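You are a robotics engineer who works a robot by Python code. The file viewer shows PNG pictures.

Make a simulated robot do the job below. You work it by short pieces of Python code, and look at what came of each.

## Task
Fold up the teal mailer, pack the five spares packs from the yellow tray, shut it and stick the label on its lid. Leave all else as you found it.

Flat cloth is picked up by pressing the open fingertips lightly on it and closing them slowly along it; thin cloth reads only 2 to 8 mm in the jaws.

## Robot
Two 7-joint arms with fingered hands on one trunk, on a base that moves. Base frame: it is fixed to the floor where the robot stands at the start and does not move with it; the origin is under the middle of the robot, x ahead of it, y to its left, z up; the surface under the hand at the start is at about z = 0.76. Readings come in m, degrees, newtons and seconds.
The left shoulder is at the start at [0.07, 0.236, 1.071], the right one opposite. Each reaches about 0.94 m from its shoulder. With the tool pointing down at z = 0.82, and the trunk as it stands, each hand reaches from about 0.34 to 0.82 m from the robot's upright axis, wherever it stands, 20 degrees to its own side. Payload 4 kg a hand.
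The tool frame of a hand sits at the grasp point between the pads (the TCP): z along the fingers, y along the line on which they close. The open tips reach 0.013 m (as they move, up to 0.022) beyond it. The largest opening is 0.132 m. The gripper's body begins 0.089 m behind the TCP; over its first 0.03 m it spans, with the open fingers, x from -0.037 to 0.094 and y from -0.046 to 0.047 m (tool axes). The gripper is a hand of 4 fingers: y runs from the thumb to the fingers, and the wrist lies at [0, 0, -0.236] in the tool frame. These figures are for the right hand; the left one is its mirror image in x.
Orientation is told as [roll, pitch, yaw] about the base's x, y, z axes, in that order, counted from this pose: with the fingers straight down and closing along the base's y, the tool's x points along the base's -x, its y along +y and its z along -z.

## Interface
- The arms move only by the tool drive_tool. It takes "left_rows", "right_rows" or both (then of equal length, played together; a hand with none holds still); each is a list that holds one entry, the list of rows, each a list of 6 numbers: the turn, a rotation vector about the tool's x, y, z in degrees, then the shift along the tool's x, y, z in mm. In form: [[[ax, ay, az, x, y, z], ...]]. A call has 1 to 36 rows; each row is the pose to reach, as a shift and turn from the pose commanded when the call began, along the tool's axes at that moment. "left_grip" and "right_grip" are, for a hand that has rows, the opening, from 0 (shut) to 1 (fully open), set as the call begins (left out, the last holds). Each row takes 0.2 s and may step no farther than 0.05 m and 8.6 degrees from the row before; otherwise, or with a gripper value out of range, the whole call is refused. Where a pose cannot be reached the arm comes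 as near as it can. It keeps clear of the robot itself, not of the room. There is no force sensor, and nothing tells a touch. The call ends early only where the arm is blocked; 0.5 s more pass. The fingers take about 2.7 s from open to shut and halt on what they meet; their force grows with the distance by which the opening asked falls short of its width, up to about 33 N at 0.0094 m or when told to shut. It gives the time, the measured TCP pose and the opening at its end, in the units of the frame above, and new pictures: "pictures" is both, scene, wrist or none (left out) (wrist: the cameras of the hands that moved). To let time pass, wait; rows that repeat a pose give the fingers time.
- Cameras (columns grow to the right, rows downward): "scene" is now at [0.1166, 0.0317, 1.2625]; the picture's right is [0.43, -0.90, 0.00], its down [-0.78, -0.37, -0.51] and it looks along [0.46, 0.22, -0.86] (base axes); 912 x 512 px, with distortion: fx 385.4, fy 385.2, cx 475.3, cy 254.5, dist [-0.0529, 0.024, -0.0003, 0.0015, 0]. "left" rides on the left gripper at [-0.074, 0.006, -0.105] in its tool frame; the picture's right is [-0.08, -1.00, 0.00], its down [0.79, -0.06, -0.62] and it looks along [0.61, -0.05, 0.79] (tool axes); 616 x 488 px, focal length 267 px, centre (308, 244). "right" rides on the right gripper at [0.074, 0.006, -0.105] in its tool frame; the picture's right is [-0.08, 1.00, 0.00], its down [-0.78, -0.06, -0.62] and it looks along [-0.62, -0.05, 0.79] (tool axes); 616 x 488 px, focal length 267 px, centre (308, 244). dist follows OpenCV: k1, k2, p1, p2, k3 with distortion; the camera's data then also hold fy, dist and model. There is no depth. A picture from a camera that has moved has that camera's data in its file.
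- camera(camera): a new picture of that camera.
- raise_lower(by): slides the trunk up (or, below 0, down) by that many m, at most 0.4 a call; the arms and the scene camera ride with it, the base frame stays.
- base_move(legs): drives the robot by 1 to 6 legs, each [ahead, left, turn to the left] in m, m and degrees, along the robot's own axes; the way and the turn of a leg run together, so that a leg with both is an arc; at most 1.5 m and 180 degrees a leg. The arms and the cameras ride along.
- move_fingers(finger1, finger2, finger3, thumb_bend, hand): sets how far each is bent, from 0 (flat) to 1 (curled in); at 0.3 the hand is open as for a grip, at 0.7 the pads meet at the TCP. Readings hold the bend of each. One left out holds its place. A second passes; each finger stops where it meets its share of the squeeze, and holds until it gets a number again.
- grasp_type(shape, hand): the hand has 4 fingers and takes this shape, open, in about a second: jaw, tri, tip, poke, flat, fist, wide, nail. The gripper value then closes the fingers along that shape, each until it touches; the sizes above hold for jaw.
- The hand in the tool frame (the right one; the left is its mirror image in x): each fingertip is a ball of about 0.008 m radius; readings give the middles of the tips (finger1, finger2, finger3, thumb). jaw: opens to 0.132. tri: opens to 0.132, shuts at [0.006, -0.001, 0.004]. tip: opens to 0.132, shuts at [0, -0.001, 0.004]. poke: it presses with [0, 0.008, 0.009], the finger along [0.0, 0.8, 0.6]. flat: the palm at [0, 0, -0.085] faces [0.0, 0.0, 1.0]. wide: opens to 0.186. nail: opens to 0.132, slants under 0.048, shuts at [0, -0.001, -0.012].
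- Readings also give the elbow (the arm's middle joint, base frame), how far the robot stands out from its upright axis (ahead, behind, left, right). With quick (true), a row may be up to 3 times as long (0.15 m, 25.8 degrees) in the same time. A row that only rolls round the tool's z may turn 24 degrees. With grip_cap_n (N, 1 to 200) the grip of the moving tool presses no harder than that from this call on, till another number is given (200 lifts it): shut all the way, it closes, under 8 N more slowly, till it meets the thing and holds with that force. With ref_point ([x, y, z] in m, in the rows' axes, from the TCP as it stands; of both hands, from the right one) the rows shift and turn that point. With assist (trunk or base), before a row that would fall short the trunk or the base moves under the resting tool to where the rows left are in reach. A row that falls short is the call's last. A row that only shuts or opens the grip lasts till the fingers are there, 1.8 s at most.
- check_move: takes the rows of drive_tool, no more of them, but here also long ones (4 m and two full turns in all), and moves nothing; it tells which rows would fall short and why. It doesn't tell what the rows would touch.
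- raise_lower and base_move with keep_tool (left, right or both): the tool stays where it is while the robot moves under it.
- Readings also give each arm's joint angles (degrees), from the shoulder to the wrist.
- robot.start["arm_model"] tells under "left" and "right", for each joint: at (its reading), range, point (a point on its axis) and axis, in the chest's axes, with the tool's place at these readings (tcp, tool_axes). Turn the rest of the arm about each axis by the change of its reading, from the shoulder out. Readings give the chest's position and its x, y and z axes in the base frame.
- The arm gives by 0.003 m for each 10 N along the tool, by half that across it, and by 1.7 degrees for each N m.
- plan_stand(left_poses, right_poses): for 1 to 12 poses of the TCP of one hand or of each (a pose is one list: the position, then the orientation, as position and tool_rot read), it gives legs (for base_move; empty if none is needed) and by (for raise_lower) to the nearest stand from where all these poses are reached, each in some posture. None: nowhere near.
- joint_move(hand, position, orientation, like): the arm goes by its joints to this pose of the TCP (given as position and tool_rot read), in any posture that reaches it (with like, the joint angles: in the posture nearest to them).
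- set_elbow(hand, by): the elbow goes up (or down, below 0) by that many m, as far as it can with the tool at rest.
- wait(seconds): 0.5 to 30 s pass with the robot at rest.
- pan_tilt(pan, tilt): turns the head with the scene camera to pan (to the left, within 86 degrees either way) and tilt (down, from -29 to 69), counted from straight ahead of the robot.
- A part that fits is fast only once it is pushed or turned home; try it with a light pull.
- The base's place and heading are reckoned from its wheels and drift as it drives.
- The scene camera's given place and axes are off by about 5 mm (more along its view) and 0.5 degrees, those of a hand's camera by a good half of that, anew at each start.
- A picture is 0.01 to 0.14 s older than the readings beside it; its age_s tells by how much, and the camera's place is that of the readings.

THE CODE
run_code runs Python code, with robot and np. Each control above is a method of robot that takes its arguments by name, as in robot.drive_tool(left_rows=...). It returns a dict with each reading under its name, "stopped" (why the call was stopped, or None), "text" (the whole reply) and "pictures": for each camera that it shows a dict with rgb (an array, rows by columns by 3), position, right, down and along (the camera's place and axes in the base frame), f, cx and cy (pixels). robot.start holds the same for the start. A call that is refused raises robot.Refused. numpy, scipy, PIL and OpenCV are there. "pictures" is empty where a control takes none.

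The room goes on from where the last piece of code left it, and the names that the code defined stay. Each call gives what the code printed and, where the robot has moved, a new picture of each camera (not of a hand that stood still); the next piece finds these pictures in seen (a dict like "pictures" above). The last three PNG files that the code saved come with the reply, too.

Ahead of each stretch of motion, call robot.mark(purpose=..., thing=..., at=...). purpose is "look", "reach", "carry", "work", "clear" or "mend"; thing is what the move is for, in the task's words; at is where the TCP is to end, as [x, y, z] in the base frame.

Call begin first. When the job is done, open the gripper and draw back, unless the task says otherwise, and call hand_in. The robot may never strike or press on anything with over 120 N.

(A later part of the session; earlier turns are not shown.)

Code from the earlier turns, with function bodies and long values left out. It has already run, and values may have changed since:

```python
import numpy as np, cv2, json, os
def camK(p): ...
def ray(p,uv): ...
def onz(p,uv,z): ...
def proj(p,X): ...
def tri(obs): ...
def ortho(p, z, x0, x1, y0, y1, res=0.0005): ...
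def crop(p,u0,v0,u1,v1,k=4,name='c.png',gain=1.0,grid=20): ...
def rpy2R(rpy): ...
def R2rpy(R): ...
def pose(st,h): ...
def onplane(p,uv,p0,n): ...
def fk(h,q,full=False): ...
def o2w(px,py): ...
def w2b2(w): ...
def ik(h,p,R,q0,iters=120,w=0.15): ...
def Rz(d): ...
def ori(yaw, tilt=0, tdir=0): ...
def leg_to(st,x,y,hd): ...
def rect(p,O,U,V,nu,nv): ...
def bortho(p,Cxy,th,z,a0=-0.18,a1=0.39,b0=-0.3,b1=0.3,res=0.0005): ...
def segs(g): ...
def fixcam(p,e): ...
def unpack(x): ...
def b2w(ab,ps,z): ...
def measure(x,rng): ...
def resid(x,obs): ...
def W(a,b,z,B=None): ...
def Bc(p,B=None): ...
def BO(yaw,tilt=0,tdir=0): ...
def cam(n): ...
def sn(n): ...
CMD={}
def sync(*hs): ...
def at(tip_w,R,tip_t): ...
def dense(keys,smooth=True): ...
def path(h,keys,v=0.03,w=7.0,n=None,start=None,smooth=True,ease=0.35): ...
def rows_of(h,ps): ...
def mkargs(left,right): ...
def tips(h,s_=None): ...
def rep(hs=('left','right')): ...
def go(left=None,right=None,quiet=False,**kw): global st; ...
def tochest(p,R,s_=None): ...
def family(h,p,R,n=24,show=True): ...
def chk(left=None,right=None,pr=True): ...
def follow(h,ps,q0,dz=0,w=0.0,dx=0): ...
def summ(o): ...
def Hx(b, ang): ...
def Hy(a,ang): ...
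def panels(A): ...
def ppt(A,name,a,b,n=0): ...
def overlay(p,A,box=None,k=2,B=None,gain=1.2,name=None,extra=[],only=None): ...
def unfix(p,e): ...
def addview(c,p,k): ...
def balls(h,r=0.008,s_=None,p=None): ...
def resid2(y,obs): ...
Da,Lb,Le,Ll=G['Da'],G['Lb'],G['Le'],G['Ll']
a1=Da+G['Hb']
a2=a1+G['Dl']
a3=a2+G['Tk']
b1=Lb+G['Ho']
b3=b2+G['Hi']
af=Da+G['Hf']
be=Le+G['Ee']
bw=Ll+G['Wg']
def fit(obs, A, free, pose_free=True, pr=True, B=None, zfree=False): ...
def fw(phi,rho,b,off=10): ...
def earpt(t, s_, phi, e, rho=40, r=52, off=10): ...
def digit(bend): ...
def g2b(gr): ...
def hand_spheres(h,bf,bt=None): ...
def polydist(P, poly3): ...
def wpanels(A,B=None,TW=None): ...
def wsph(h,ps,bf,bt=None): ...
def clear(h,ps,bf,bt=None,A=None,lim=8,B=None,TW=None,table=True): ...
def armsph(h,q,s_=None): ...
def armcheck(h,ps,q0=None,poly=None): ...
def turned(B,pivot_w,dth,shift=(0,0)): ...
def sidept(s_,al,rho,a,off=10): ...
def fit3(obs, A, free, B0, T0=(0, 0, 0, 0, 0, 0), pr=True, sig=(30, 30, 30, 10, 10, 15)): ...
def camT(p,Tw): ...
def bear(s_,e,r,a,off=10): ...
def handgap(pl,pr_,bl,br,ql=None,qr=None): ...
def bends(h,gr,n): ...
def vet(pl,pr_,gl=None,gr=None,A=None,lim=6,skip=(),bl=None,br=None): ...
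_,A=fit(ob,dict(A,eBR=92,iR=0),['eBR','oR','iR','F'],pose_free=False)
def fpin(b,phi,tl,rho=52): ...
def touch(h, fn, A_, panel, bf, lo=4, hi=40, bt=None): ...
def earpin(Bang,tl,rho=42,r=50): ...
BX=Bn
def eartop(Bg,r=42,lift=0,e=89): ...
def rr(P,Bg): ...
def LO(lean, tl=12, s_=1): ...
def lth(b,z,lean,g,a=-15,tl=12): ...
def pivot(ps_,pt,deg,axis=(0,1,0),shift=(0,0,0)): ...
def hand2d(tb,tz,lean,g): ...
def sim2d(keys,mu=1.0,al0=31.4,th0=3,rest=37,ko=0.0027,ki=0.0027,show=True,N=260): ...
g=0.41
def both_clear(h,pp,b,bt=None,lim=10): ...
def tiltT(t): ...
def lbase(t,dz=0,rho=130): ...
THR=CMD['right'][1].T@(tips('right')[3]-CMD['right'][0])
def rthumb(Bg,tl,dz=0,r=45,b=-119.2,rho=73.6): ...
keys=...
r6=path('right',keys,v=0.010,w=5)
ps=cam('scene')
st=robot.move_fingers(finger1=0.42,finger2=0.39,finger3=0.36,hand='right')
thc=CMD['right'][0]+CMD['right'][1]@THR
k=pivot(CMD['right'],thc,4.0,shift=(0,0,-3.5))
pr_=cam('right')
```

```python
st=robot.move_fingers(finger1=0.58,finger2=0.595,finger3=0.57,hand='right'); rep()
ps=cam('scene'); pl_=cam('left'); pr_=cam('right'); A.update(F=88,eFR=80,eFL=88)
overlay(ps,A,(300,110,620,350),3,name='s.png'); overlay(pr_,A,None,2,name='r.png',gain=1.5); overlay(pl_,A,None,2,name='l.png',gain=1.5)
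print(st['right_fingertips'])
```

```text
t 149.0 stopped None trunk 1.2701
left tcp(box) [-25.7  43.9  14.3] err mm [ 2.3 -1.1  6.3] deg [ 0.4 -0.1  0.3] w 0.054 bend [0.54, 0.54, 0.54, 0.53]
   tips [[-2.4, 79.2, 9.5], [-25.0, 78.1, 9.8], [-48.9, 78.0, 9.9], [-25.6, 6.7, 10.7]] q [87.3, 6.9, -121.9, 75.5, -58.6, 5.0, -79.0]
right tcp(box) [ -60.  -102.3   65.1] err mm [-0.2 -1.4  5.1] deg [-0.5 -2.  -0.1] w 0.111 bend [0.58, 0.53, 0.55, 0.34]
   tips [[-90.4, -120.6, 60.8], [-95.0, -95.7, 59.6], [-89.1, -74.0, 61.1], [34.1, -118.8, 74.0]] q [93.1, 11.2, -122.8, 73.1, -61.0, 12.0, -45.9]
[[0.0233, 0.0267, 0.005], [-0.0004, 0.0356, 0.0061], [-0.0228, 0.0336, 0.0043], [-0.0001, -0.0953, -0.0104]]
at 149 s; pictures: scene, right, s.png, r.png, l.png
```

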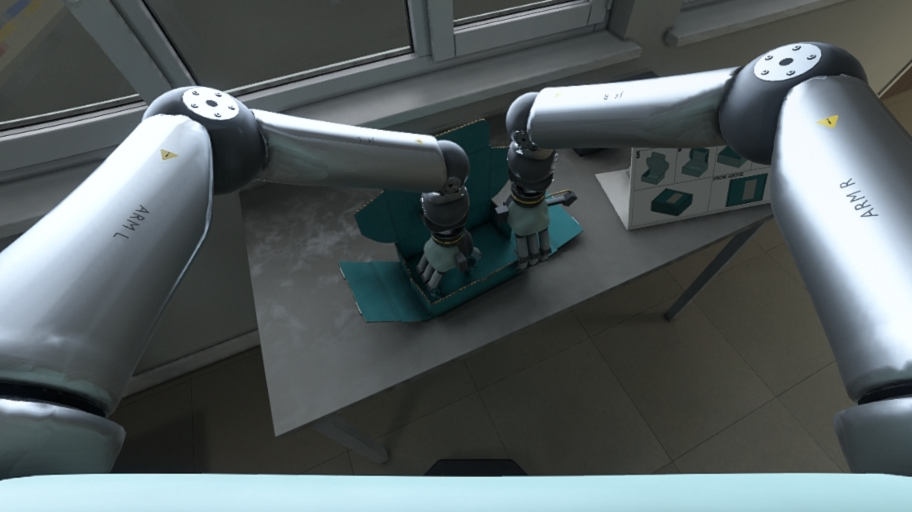

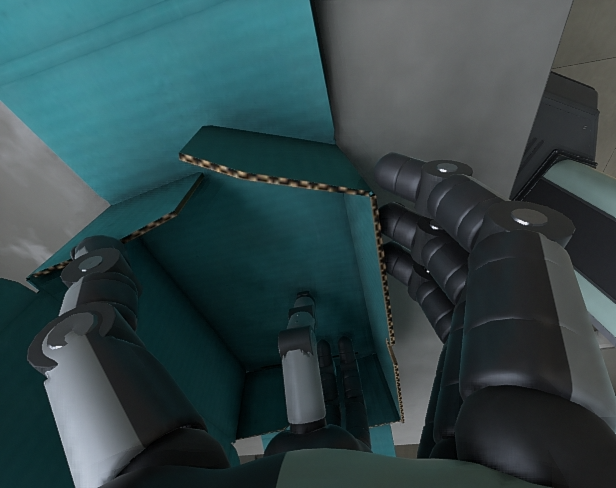

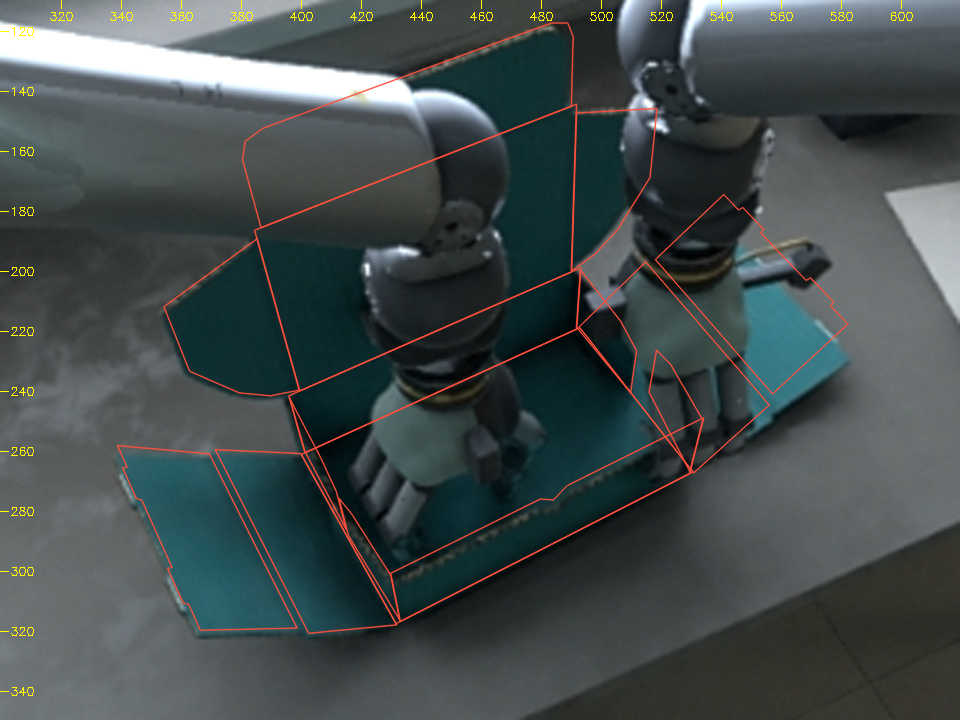

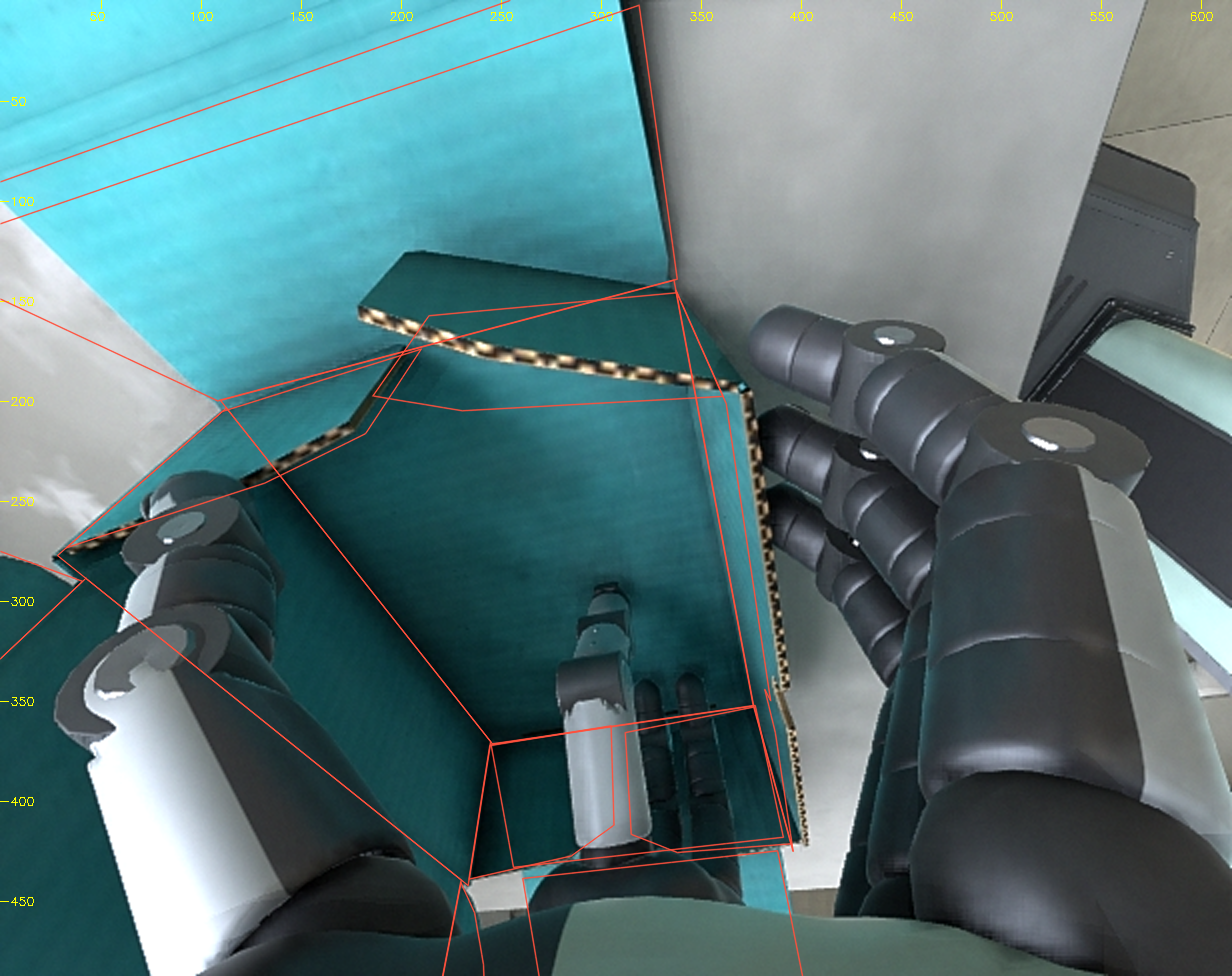

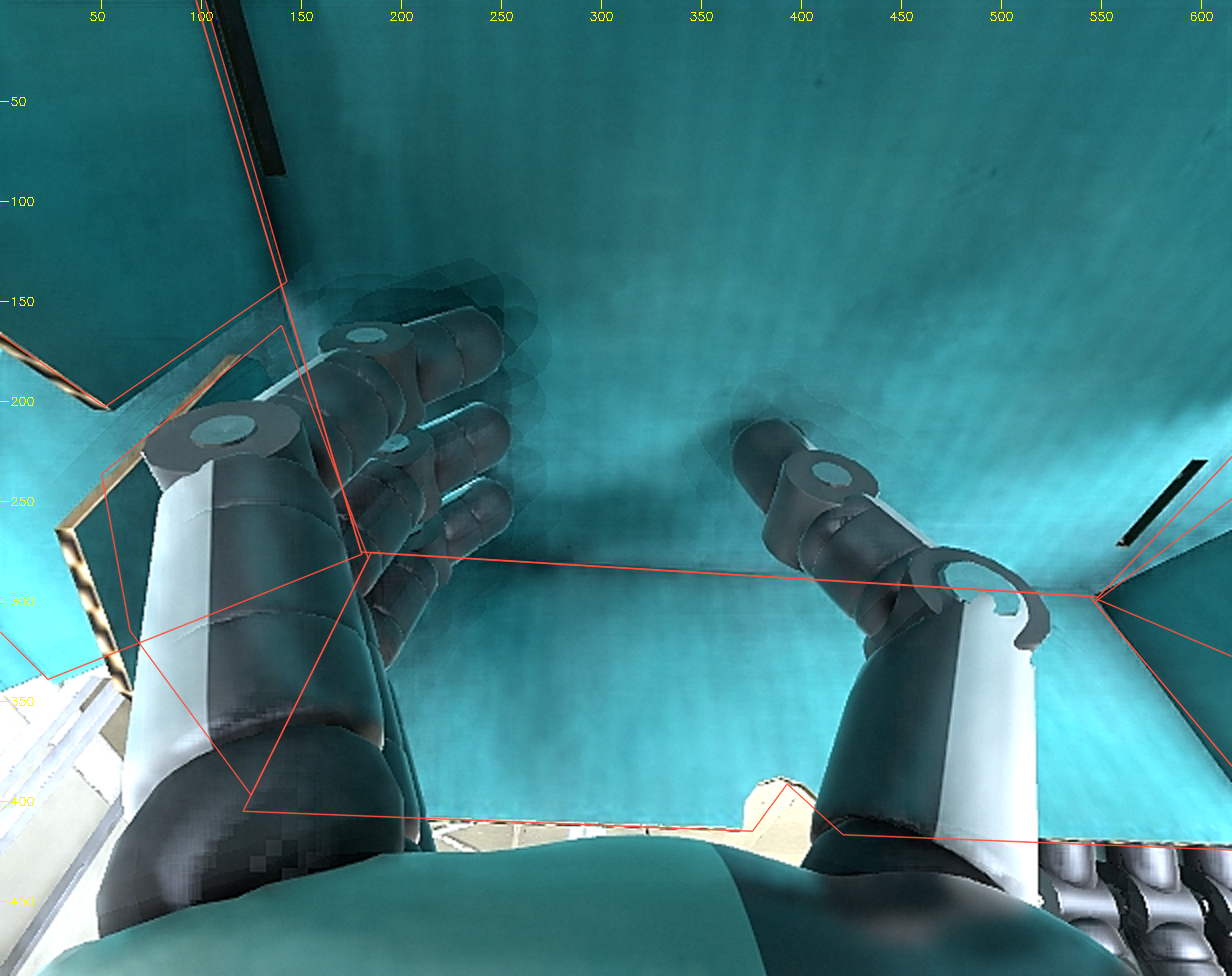

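```python
A.update(F=85,B=92,lid=-2,eFR=64,eFL=84,eBL=89,oR=16,oL=39,iL=3)
F1L=np.array([-0.023,0.035,0.005])
kA=[(W(-26,45,65),LO(0,6)),at(W(35,90,138),LO(0,27),F1L),at(W(80,100,160),LO(0,35),F1L)]
lA=path('left',kA,v=0.03,w=6.5)
kB=[at(W(45,135,165),LO(4,30),F1L),lth(185,150,18,g,a=-8,tl=19),lth(245,128,34,g,a=-16,tl=13),lth(260,100,43,g,a=-18),lth(254,82,45,g,a=-18)]
lB=path('left',kB,v=0.035,w=7,start=lA[-1])
l6=lA+[lA[-1]]+lB
t=vet(l6,None,A=A,lim=12,br=0.55)
print(clear('left',lA[-1],0.535,A=dict(A,lid=-10),lim=20))
N,P,r=wsph('left',lA[-1],0.535); d=(polydist(P,wpanels(dict(A,lid=-10))['lid'])-r)*1000; print(sorted(zip(np.round(d),N))[:10], [round(x) for x,n in zip(d,N) if n=='cam'])
```

```text
left err 0.000 margins [62. 28.  4. 11. 11. 85. 36.] end [  89.   79. -143.  120.    2.   -4. -136.] arm-obstacle mm 412
   left 0 {'base': ('th.2', 11.3), 'lid': ('cam', 11.0)}
   left 7 {'lid': ('f1.2', 3.9), 'tuck': ('cam', 8.5), 'wL': ('f1.2', 8.8)}
   left 8 {'lid': ('f1.2', -9.5), 'tuck': ('cam', -2.2), 'wL': ('f1.2', -5.0)}
   left 9 {'lid': ('f1.2', -9.5), 'tuck': ('cam', -2.2), 'wL': ('f1.2', -5.0)}
   left 10 {'lid': ('f1.2', 3.3), 'tuck': ('cam', 9.3), 'wL': ('f1.2', 3.0)}
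   left 21 {'iL': ('th.2', 11.7)}
hand gap (31, 'palm', 'aux', 2)
CHECK 22 0 every row is in reach
{'lid': ('f1.2', 0.3), 'wL': ('f1.2', 3.6)}
[(np.float64(1.0), 'f1.2'), (np.float64(4.0), 'f1.2'), (np.float64(7.0), 'f1.2'), (np.float64(10.0), 'f1.2'), (np.float64(13.0), 'f1.1'), (np.float64(17.0), 'th.2'), (np.float64(18.0), 'f1.1'), (np.float64(18.0), 'f2.2'), (np.float64(20.0), 'th.2'), (np.float64(21.0), 'f2.2')] [53, 88, 118]
at 149 s; pictures: scene
```

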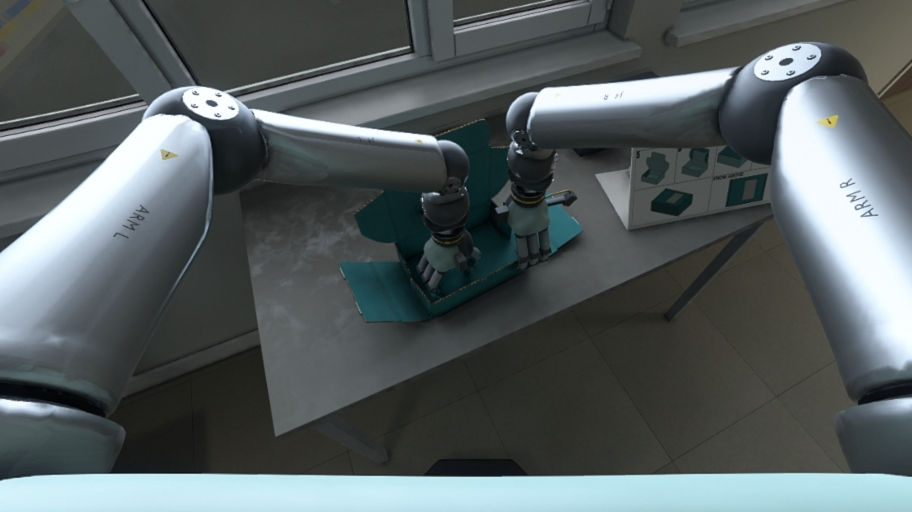

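```python
def roll_keys(tl,a=-22,lm=52):
    ks=[lth(240,83,45,g,a=a+3,tl=tl),lth(214,103,46,g,a=a,tl=tl),lth(180,117,48,g,a=a,tl=tl),lth(141,122,lm-2,g,a=a,tl=tl)]
    FT=np.array([0,0.0355,0.005])
    ks+=[at(W(a+8,152,64),LO(lm,tl),FT),at(W(a+8,133,62),LO(lm-2,tl),FT)]+[at(W(a+8*le/50,130.5,60),LO(le,tl),FT) for le in (42,32,22,13,5)]
    return ks
for tl in (12,6,0):
    kB=[at(W(45,135,165),LO(4,30),F1L),lth(185,150,18,g,a=-8,tl=tl+7),lth(245,128,34,g,a=-16,tl=tl+1),lth(260,100,43,g,a=-18,tl=tl),lth(254,82,45,g,a=-18,tl=tl)]
    lB=path('left',kB,v=0.035,w=7,start=lA[-1]); lC=path('left',roll_keys(tl,a=-22-(12-tl)*1.7),v=0.022,w=6,start=lB[-1])
    o=follow('left',lA+lB+lC,st['left_joint angles']); Q=np.array([x[0] for x in o]); print(tl,np.round(Q[len(lA)+len(lB)-3::3]).astype(int).tolist())
    print(summ(o), min(clear('left',p,0.535,A=dict(A,lid=-7),lim=60).get('wL',(0,99))[1] for p in lC))
```

```text
12 [[98, 84, -138, 128, -15, -12, -130], [89, 77, -142, 120, 3, -6, -134], [91, 73, -140, 123, 2, -9, -130], [88, 65, -137, 121, 6, -12, -125], [86, 54, -133, 117, 5, -18, -118], [94, 42, -130, 117, -22, -26, -95], [97, 28, -126, 111, -44, -21, -75], [97, 17, -125, 102, -56, -13, -67]]
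err 0.000 margins [62. 28.  4. 11. 11. 85. 36.] end [  97.   17. -125.  102.  -56.  -13.  -67.] 29.2
6 [[98, 83, -136, 125, -20, -6, -125], [89, 77, -140, 119, -2, -1, -129], [90, 74, -138, 122, -2, -5, -125], [88, 66, -135, 121, 2, -8, -120], [86, 55, -131, 117, 2, -13, -113], [94, 43, -129, 116, -22, -19, -93], [98, 29, -126, 109, -42, -14, -76], [98, 18, -126, 101, -53, -6, -69]]
err 0.000 margins [62. 28.  7. 14. 11. 90. 42.] end [  98.   18. -126.  101.  -53.   -6.  -69.] 26.8
0 [[98, 81, -134, 123, -24, 0, -120], [89, 78, -138, 118, -6, 4, -125], [89, 75, -136, 122, -6, -1, -121], [88, 68, -134, 121, -3, -4, -116], [85, 58, -130, 116, 1, -6, -111], [92, 47, -128, 115, -18, -12, -95], [97, 34, -126, 110, -36, -9, -80], [98, 22, -126, 102, -48, -1, -72]]
err 0.000 margins [62. 28.  9. 17. 11. 93. 47.] end [  98.   19. -126.   99.  -51.    1.  -71.] 24.8
at 149 s; pictures: none, as the robot has not moved
```

```python
tl=4; aL=-24
kB=[at(W(45,135,165),LO(4,29),F1L),lth(185,150,18,g,a=-8,tl=14),lth(245,128,34,g,a=-16,tl=6),lth(260,100,43,g,a=-20,tl=tl),lth(254,82,45,g,a=-21,tl=tl)]
lB=path('left',kB,v=0.035,w=7,start=lA[-1]); l6=lA+[lA[-1]]+lB
t=vet(l6,None,A=A,lim=8,br=0.55,skip=('lid','tuck','wL'))
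robot.mark(purpose='reach',thing='mailer left side wall (nudging the lid back on the way)',at=list(map(float,l6[-1][0])))
go(l6,None); rep(['right'])
ps=cam('scene'); pl_=cam('left'); pr_=cam('right'); A['lid']=-8
overlay(ps,A,(300,90,620,350),3,name='s.png'); overlay(pr_,A,None,2,name='r.png',gain=1.5); overlay(pl_,A,None,2,name='l.png',gain=1.3)
```

```text
left err 0.000 margins [62. 28.  7. 13. 11. 90. 44.] end [  90.   79. -140.  118.   -4.    2. -128.] arm-obstacle mm 412
hand gap (31, 'palm', 'aux', 2)
CHECK 22 0 every row is in reach
t 155.0 stopped None trunk 1.2687
left tcp(box) [-19.5 282.9  60. ] err mm [-0.2  0.   1.2] deg [0.3 0.2 0.1] w 0.0543 bend [0.54, 0.54, 0.54, 0.54]
   tips [[5.6, 304.3, 33.3], [-18.4, 304.5, 32.1], [-40.8, 303.9, 31.2], [-20.7, 253.2, 83.4]] q [75.5, 81.1, -122.4, 118.3, -8.7, 1.5, -130.0]
t 155.0 stopped None trunk 1.2687
right tcp(box) [ -57.4 -101.3   63.4] err mm [ 2.4 -0.5  3.4] deg [-0.4 -1.8  0. ] w 0.1146 bend [0.57, 0.53, 0.54, 0.33]
   tips [[-91.7, -118.3, 59.0], [-92.5, -94.8, 58.0], [-86.9, -73.0, 59.2], [37.4, -117.7, 72.3]] q [93.1, 11.0, -122.8, 72.7, -61.0, 12.2, -46.1]
at 155 s; pictures: scene, left, s.png, r.png, l.png
```

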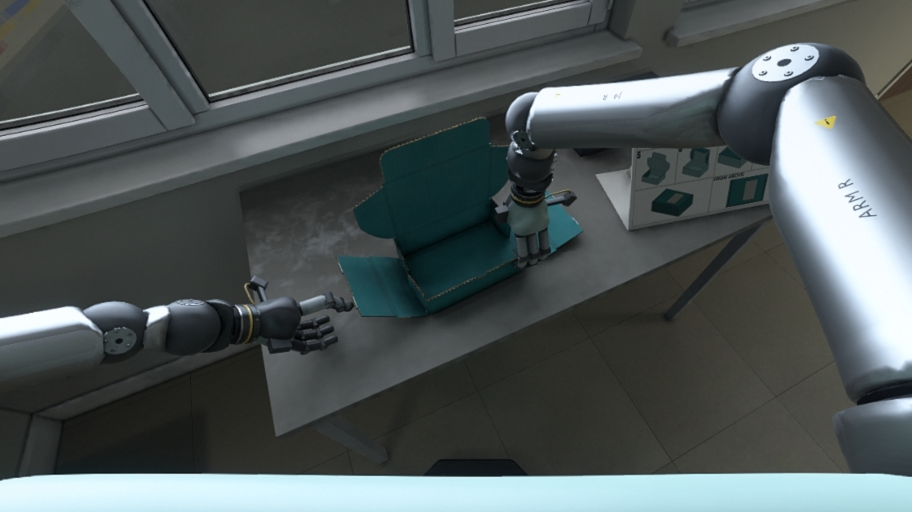

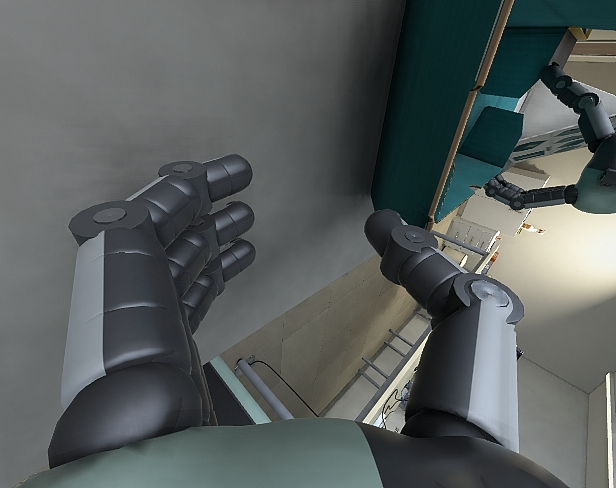

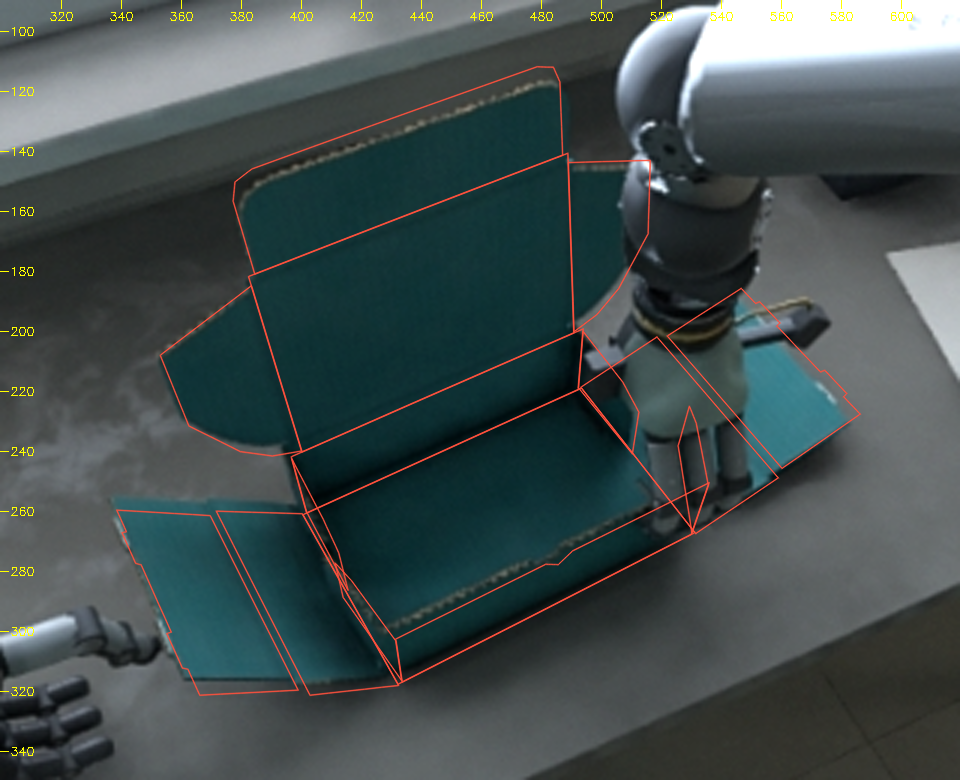

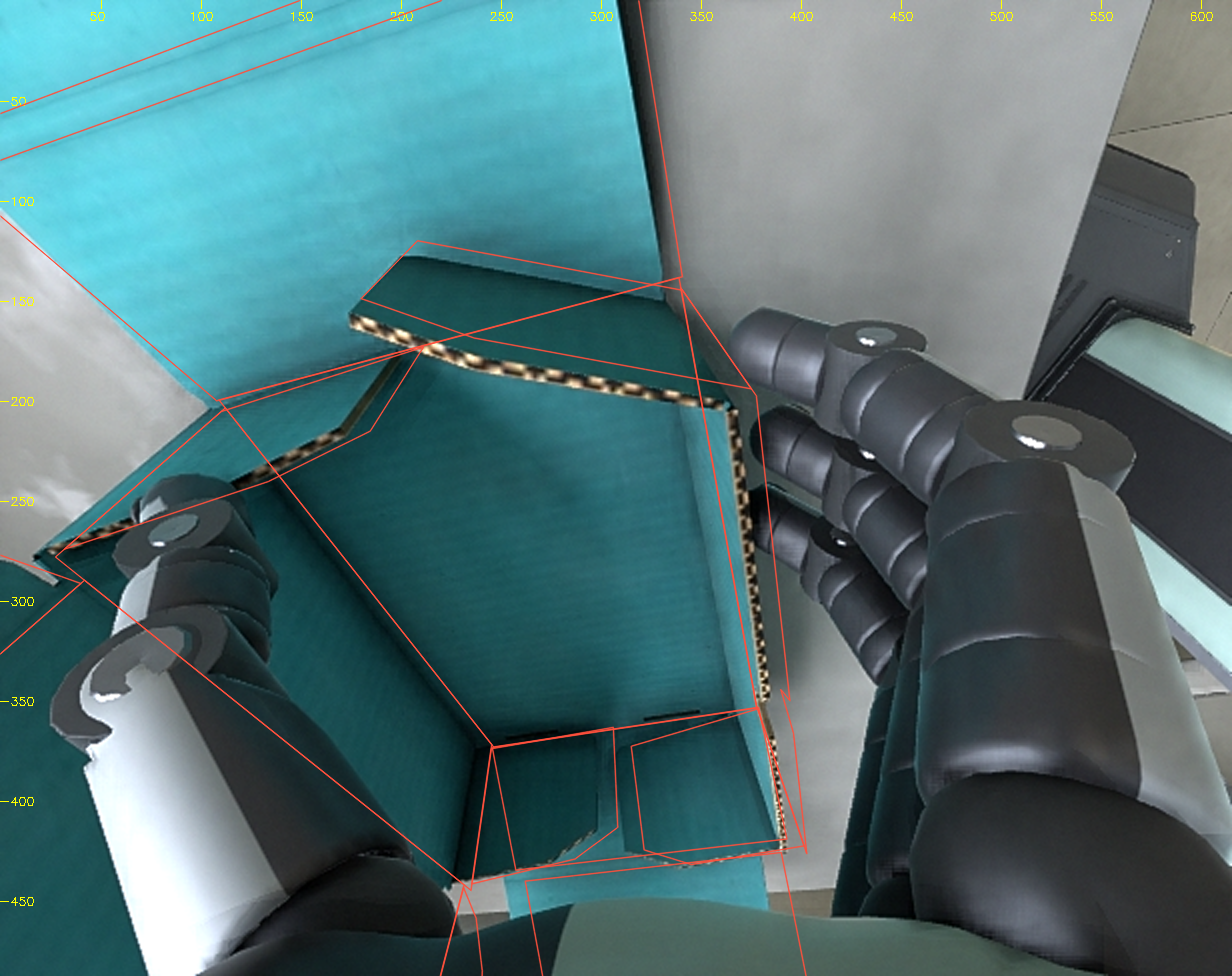

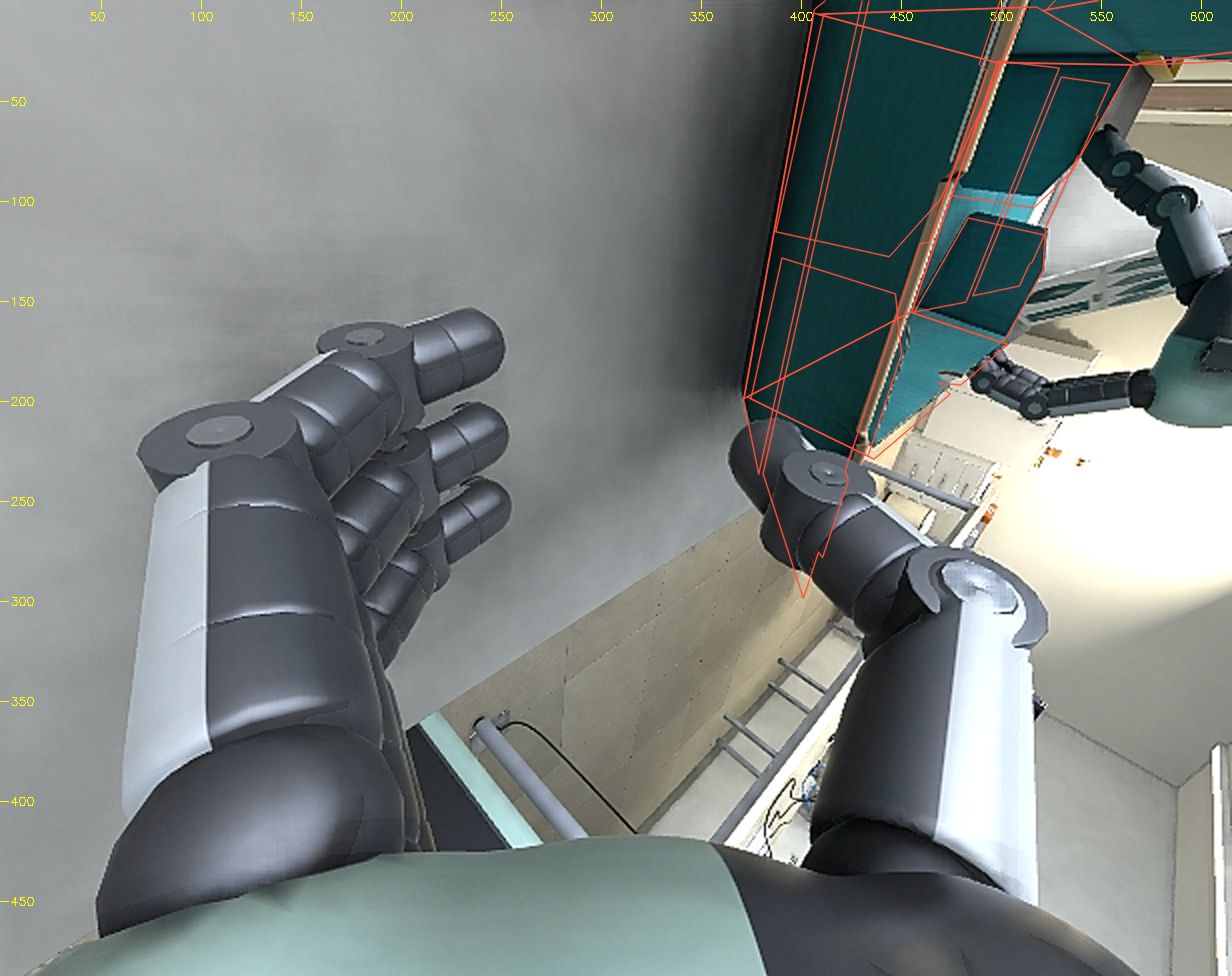

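```python
crop(pr_,200,330,440,470,5,'r.png',gain=2.2,grid=10)
crop(ps,325,105,505,330,5,'s.png',gain=1.8,grid=10)
crop(pl_,360,0,616,260,4,'l.png',gain=1.5,grid=10)
```

```text
at 155 s; pictures: r.png, s.png, l.png
```

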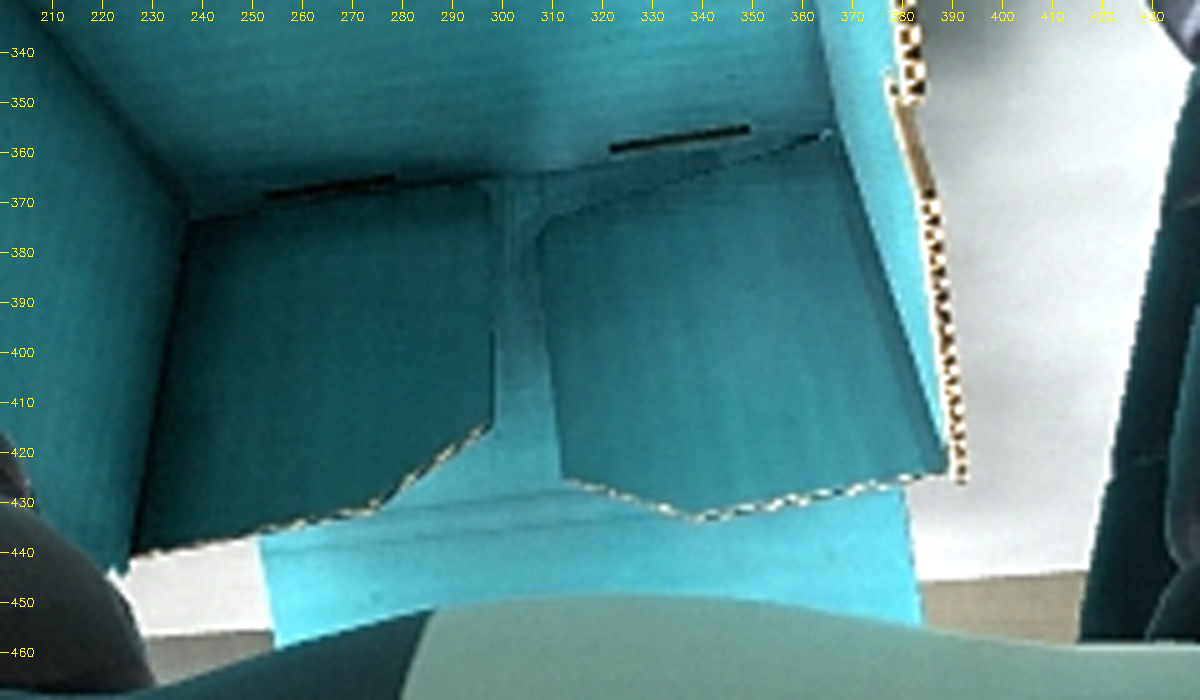

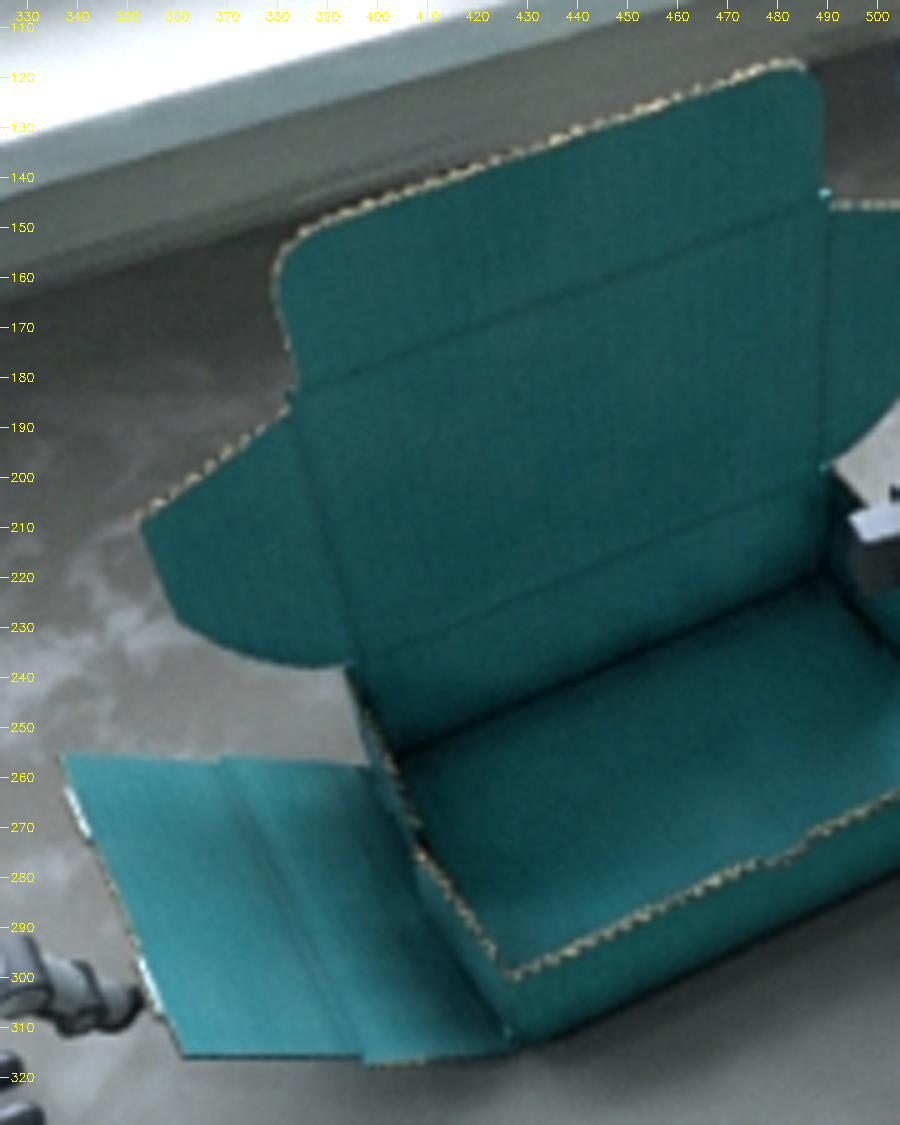

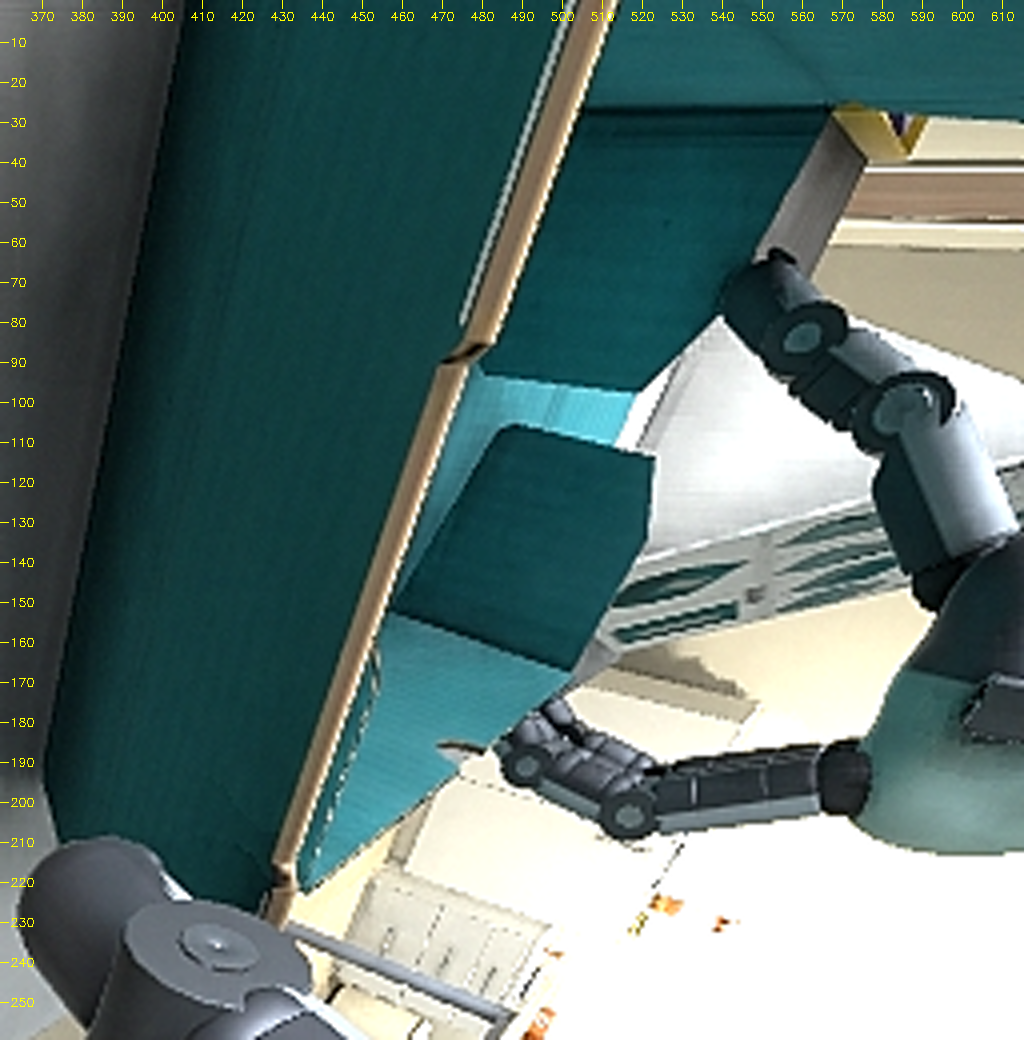

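```python
obs=[(pr_,'base',(Da,-Le),(104,204)),(pr_,'base',(-Da,Lb),(365.5,356.5)),(pr_,'base',(Da,Lb),(237,373.5)),(pr_,'base',(-Da,-Le),(332,148)),
(pr_,'base',(-24.7,113.8),(321.5,359.3)),(pr_,'base',(-57,113.8),(349,355.2)),(pr_,'base',(57,113.8),(252.5,368.6)),(pr_,'base',(24.7,113.8),(278.5,365)),
(pr_,'F',(-af,-Le),(364,204)),(ps,'F',(-af,Le),(427,299)),(pr_,'F',(-af,Le),(390,425)),(pl_,'F',(-af,-Le),(502,167.5)),(pl_,'base',(-Da,-Le),(457,153)),
(ps,'B',(a1,Le),(394.5,238)),(pr_,'B',(a1,-Le),(18,278)),(ps,'B',(a1,-Le),(491,198.5)),(pl_,'B',(a1,-Le),(568,27)),(ps,'base',((Da,100),(Da,-100)),(440,240)),
(ps,'iL',(74,b3),(337,255.5)),(ps,'iL',(-74,b3),(361.5,315.5)),(ps,'oL',(-Da-1,b1),(397.5,317.3)),(ps,'oL',(Da+1,b1),(369,256)),
(pr_,'eBL',(Da+55,be),(298,414)),(pr_,'eBR',(Da+55,-be),(171,216)),(pr_,'eFL',(-Da-55,be),(312,425)),(pr_,'eFR',(-Da-55,-be),(175,160)),(pl_,'eFR',(-Da-55,-be),(523,114)),
(ps,'lid',(a2,105),(384,183)),(ps,'lid',(a2,-105),(488.5,144)),(ps,'tuck',((a3,-90),(a3,90)),(400,145.8)),(ps,'tuck',((a3,-90),(a3,90)),(460,124)),(ps,'wL',(a1+124,bw),(353,209)),(ps,'wL',(a1+63,bw),(360.5,229))]
B2,A2=fit(obs,A,['F','B','lid','tuck','wL','oL','iL','eBL','eBR','eFL','eFR'],zfree=True)
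BX.update(c=B2['c'],th=B2['th']); A.update({k:round(float(v),1) for k,v in A2.items()}); print(BX,A); rep()
print(np.round([ppt(A,'wL',a1+63,bw),ppt(A,'wL',a1+24,Ll+39),ppt(A,'lid',a1+75,Ll),ppt(A,'B',a1,Ll)],1))
```

```text
shift(box mm) [8.3 1.5] dth -1.3 dz -1.5 {'F': 84.5, 'B': 91.3, 'lid': -1.5, 'tuck': 1.1, 'wL': 0.4, 'oL': 37.7, 'iL': 5.7, 'eBL': 88.8, 'eBR': 86.1, 'eFL': 83.2, 'eFR': 65.3} res [ 1.9 -0.3  2.4 -1.6  0.8 -0.8 -0.6  2.3 -1.2 -0.8 -0.7 -0.6  0.4 -0.8  0.5 -0.8  0.7  2.1  0.2  0.3  0.8  1.8  1.1  0.9 -3.1 -1.  -0.1 -0.  -0.  -0.1  1.3
 -1.   1.9 -2.6 -0.1 -0.6 -0.8  0.2  0.5  0.6  0.2  0.3  0.4 -0.6  0.3  1.  -0.6 -0.4  0.4 -1.3  0.  -0.7 -0.9  1.3 -0.7  0.8 -0.1  0.5 -0.5 -0.  -1.   0.9
  0.4]
{'c': array([0.44  , 0.1072]), 'th': np.float64(4.480628056494643), 'z': np.float64(0.7630000093281858)} {'F': 84.5, 'eFR': 65.3, 'oR': 16.0, 'eBR': 86.1, 'iR': 0.0, 'eFL': 83.2, 'oL': 37.7, 'iL': 5.7, 'eBL': 88.8, 'B': 91.3, 'lid': -1.5, 'tuck': 1.1, 'wL': 0.4}
t 155.0 stopped None trunk 1.2687
left tcp(box) [-34.2 280.7  60. ] err mm [-0.2 -0.   1.2] deg [0.3 0.2 0.1] w 0.0543 bend [0.54, 0.54, 0.54, 0.54]
   tips [[-9.5, 302.6, 33.3], [-33.6, 302.2, 32.1], [-56.0, 301.2, 31.2], [-34.7, 250.9, 83.4]] q [75.5, 81.1, -122.4, 118.3, -8.7, 1.5, -130.0]
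right tcp(box) [ -63.3 -104.4   63.4] err mm [ 2.4 -0.4  3.4] deg [-0.4 -1.8  0. ] w 0.1146 bend [0.57, 0.53, 0.54, 0.33]
   tips [[-97.2, -122.1, 59.0], [-98.5, -98.6, 58.0], [-93.4, -76.7, 59.2], [31.9, -118.6, 72.3]] q [93.1, 11.0, -122.8, 72.7, -61.0, 12.2, -46.1]
[[ 76.7 172.6 135.7]
 [ 76.8 147.9  96.6]
 [ 77.2 108.9 147.6]
 [ 77.  108.9  72.6]]
at 155 s; pictures: none, as the robot has not moved
```

```python
keysL=[lth(240,82,45,g,a=-24,tl=tl),lth(215,102,46,g,a=-22,tl=tl),lth(180,116,48,g,a=-22,tl=tl)]
l7=path('left',keysL,v=0.014,w=6)
kR=(CMD['right'][0]+np.array([0,0,-0.0025]),CMD['right'][1]); r7=path('right',[kR],n=2)
chk(l7,r7)
robot.mark(purpose='work',thing='mailer left side wall',at=list(map(float,l7[-1][0])))
go(l7,r7)
ps=cam('scene'); pl_=cam('left'); pr_=cam('right'); A.update(oL=54,iL=30)
overlay(ps,A,(325,170,505,330),6,name='s.png',gain=1.8); overlay(pr_,A,None,2,name='r.png',gain=1.5); overlay(pl_,A,None,2,name='l.png',gain=1.3)
```

```text
CHECK 8 2 every row is in reach
t 157.5 stopped None trunk 1.27
left tcp(box) [-20.9 206.3  90.6] err mm [-0.6 -1.4 -0.7] deg [ 0.2 -0.3  0.1] w 0.054 bend [0.54, 0.54, 0.54, 0.54]
   tips [[4.6, 226.1, 63.0], [-19.4, 226.3, 61.5], [-41.8, 225.8, 60.5], [-22.5, 179.2, 115.2]] q [76.7, 73.2, -117.4, 117.9, -9.9, -1.3, -123.4]
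right tcp(box) [ -61.3 -103.9   62. ] err mm [4.3 0.  4.5] deg [-0.5 -2.3 -0.1] w 0.1146 bend [0.57, 0.53, 0.54, 0.33]
   tips [[-95.3, -121.6, 57.4], [-96.5, -98.1, 56.3], [-91.4, -76.2, 57.5], [34.6, -118.9, 72.8]] q [92.9, 11.1, -122.8, 72.7, -60.6, 11.8, -46.0]
at 158 s; pictures: scene, left, s.png, r.png, l.png
```

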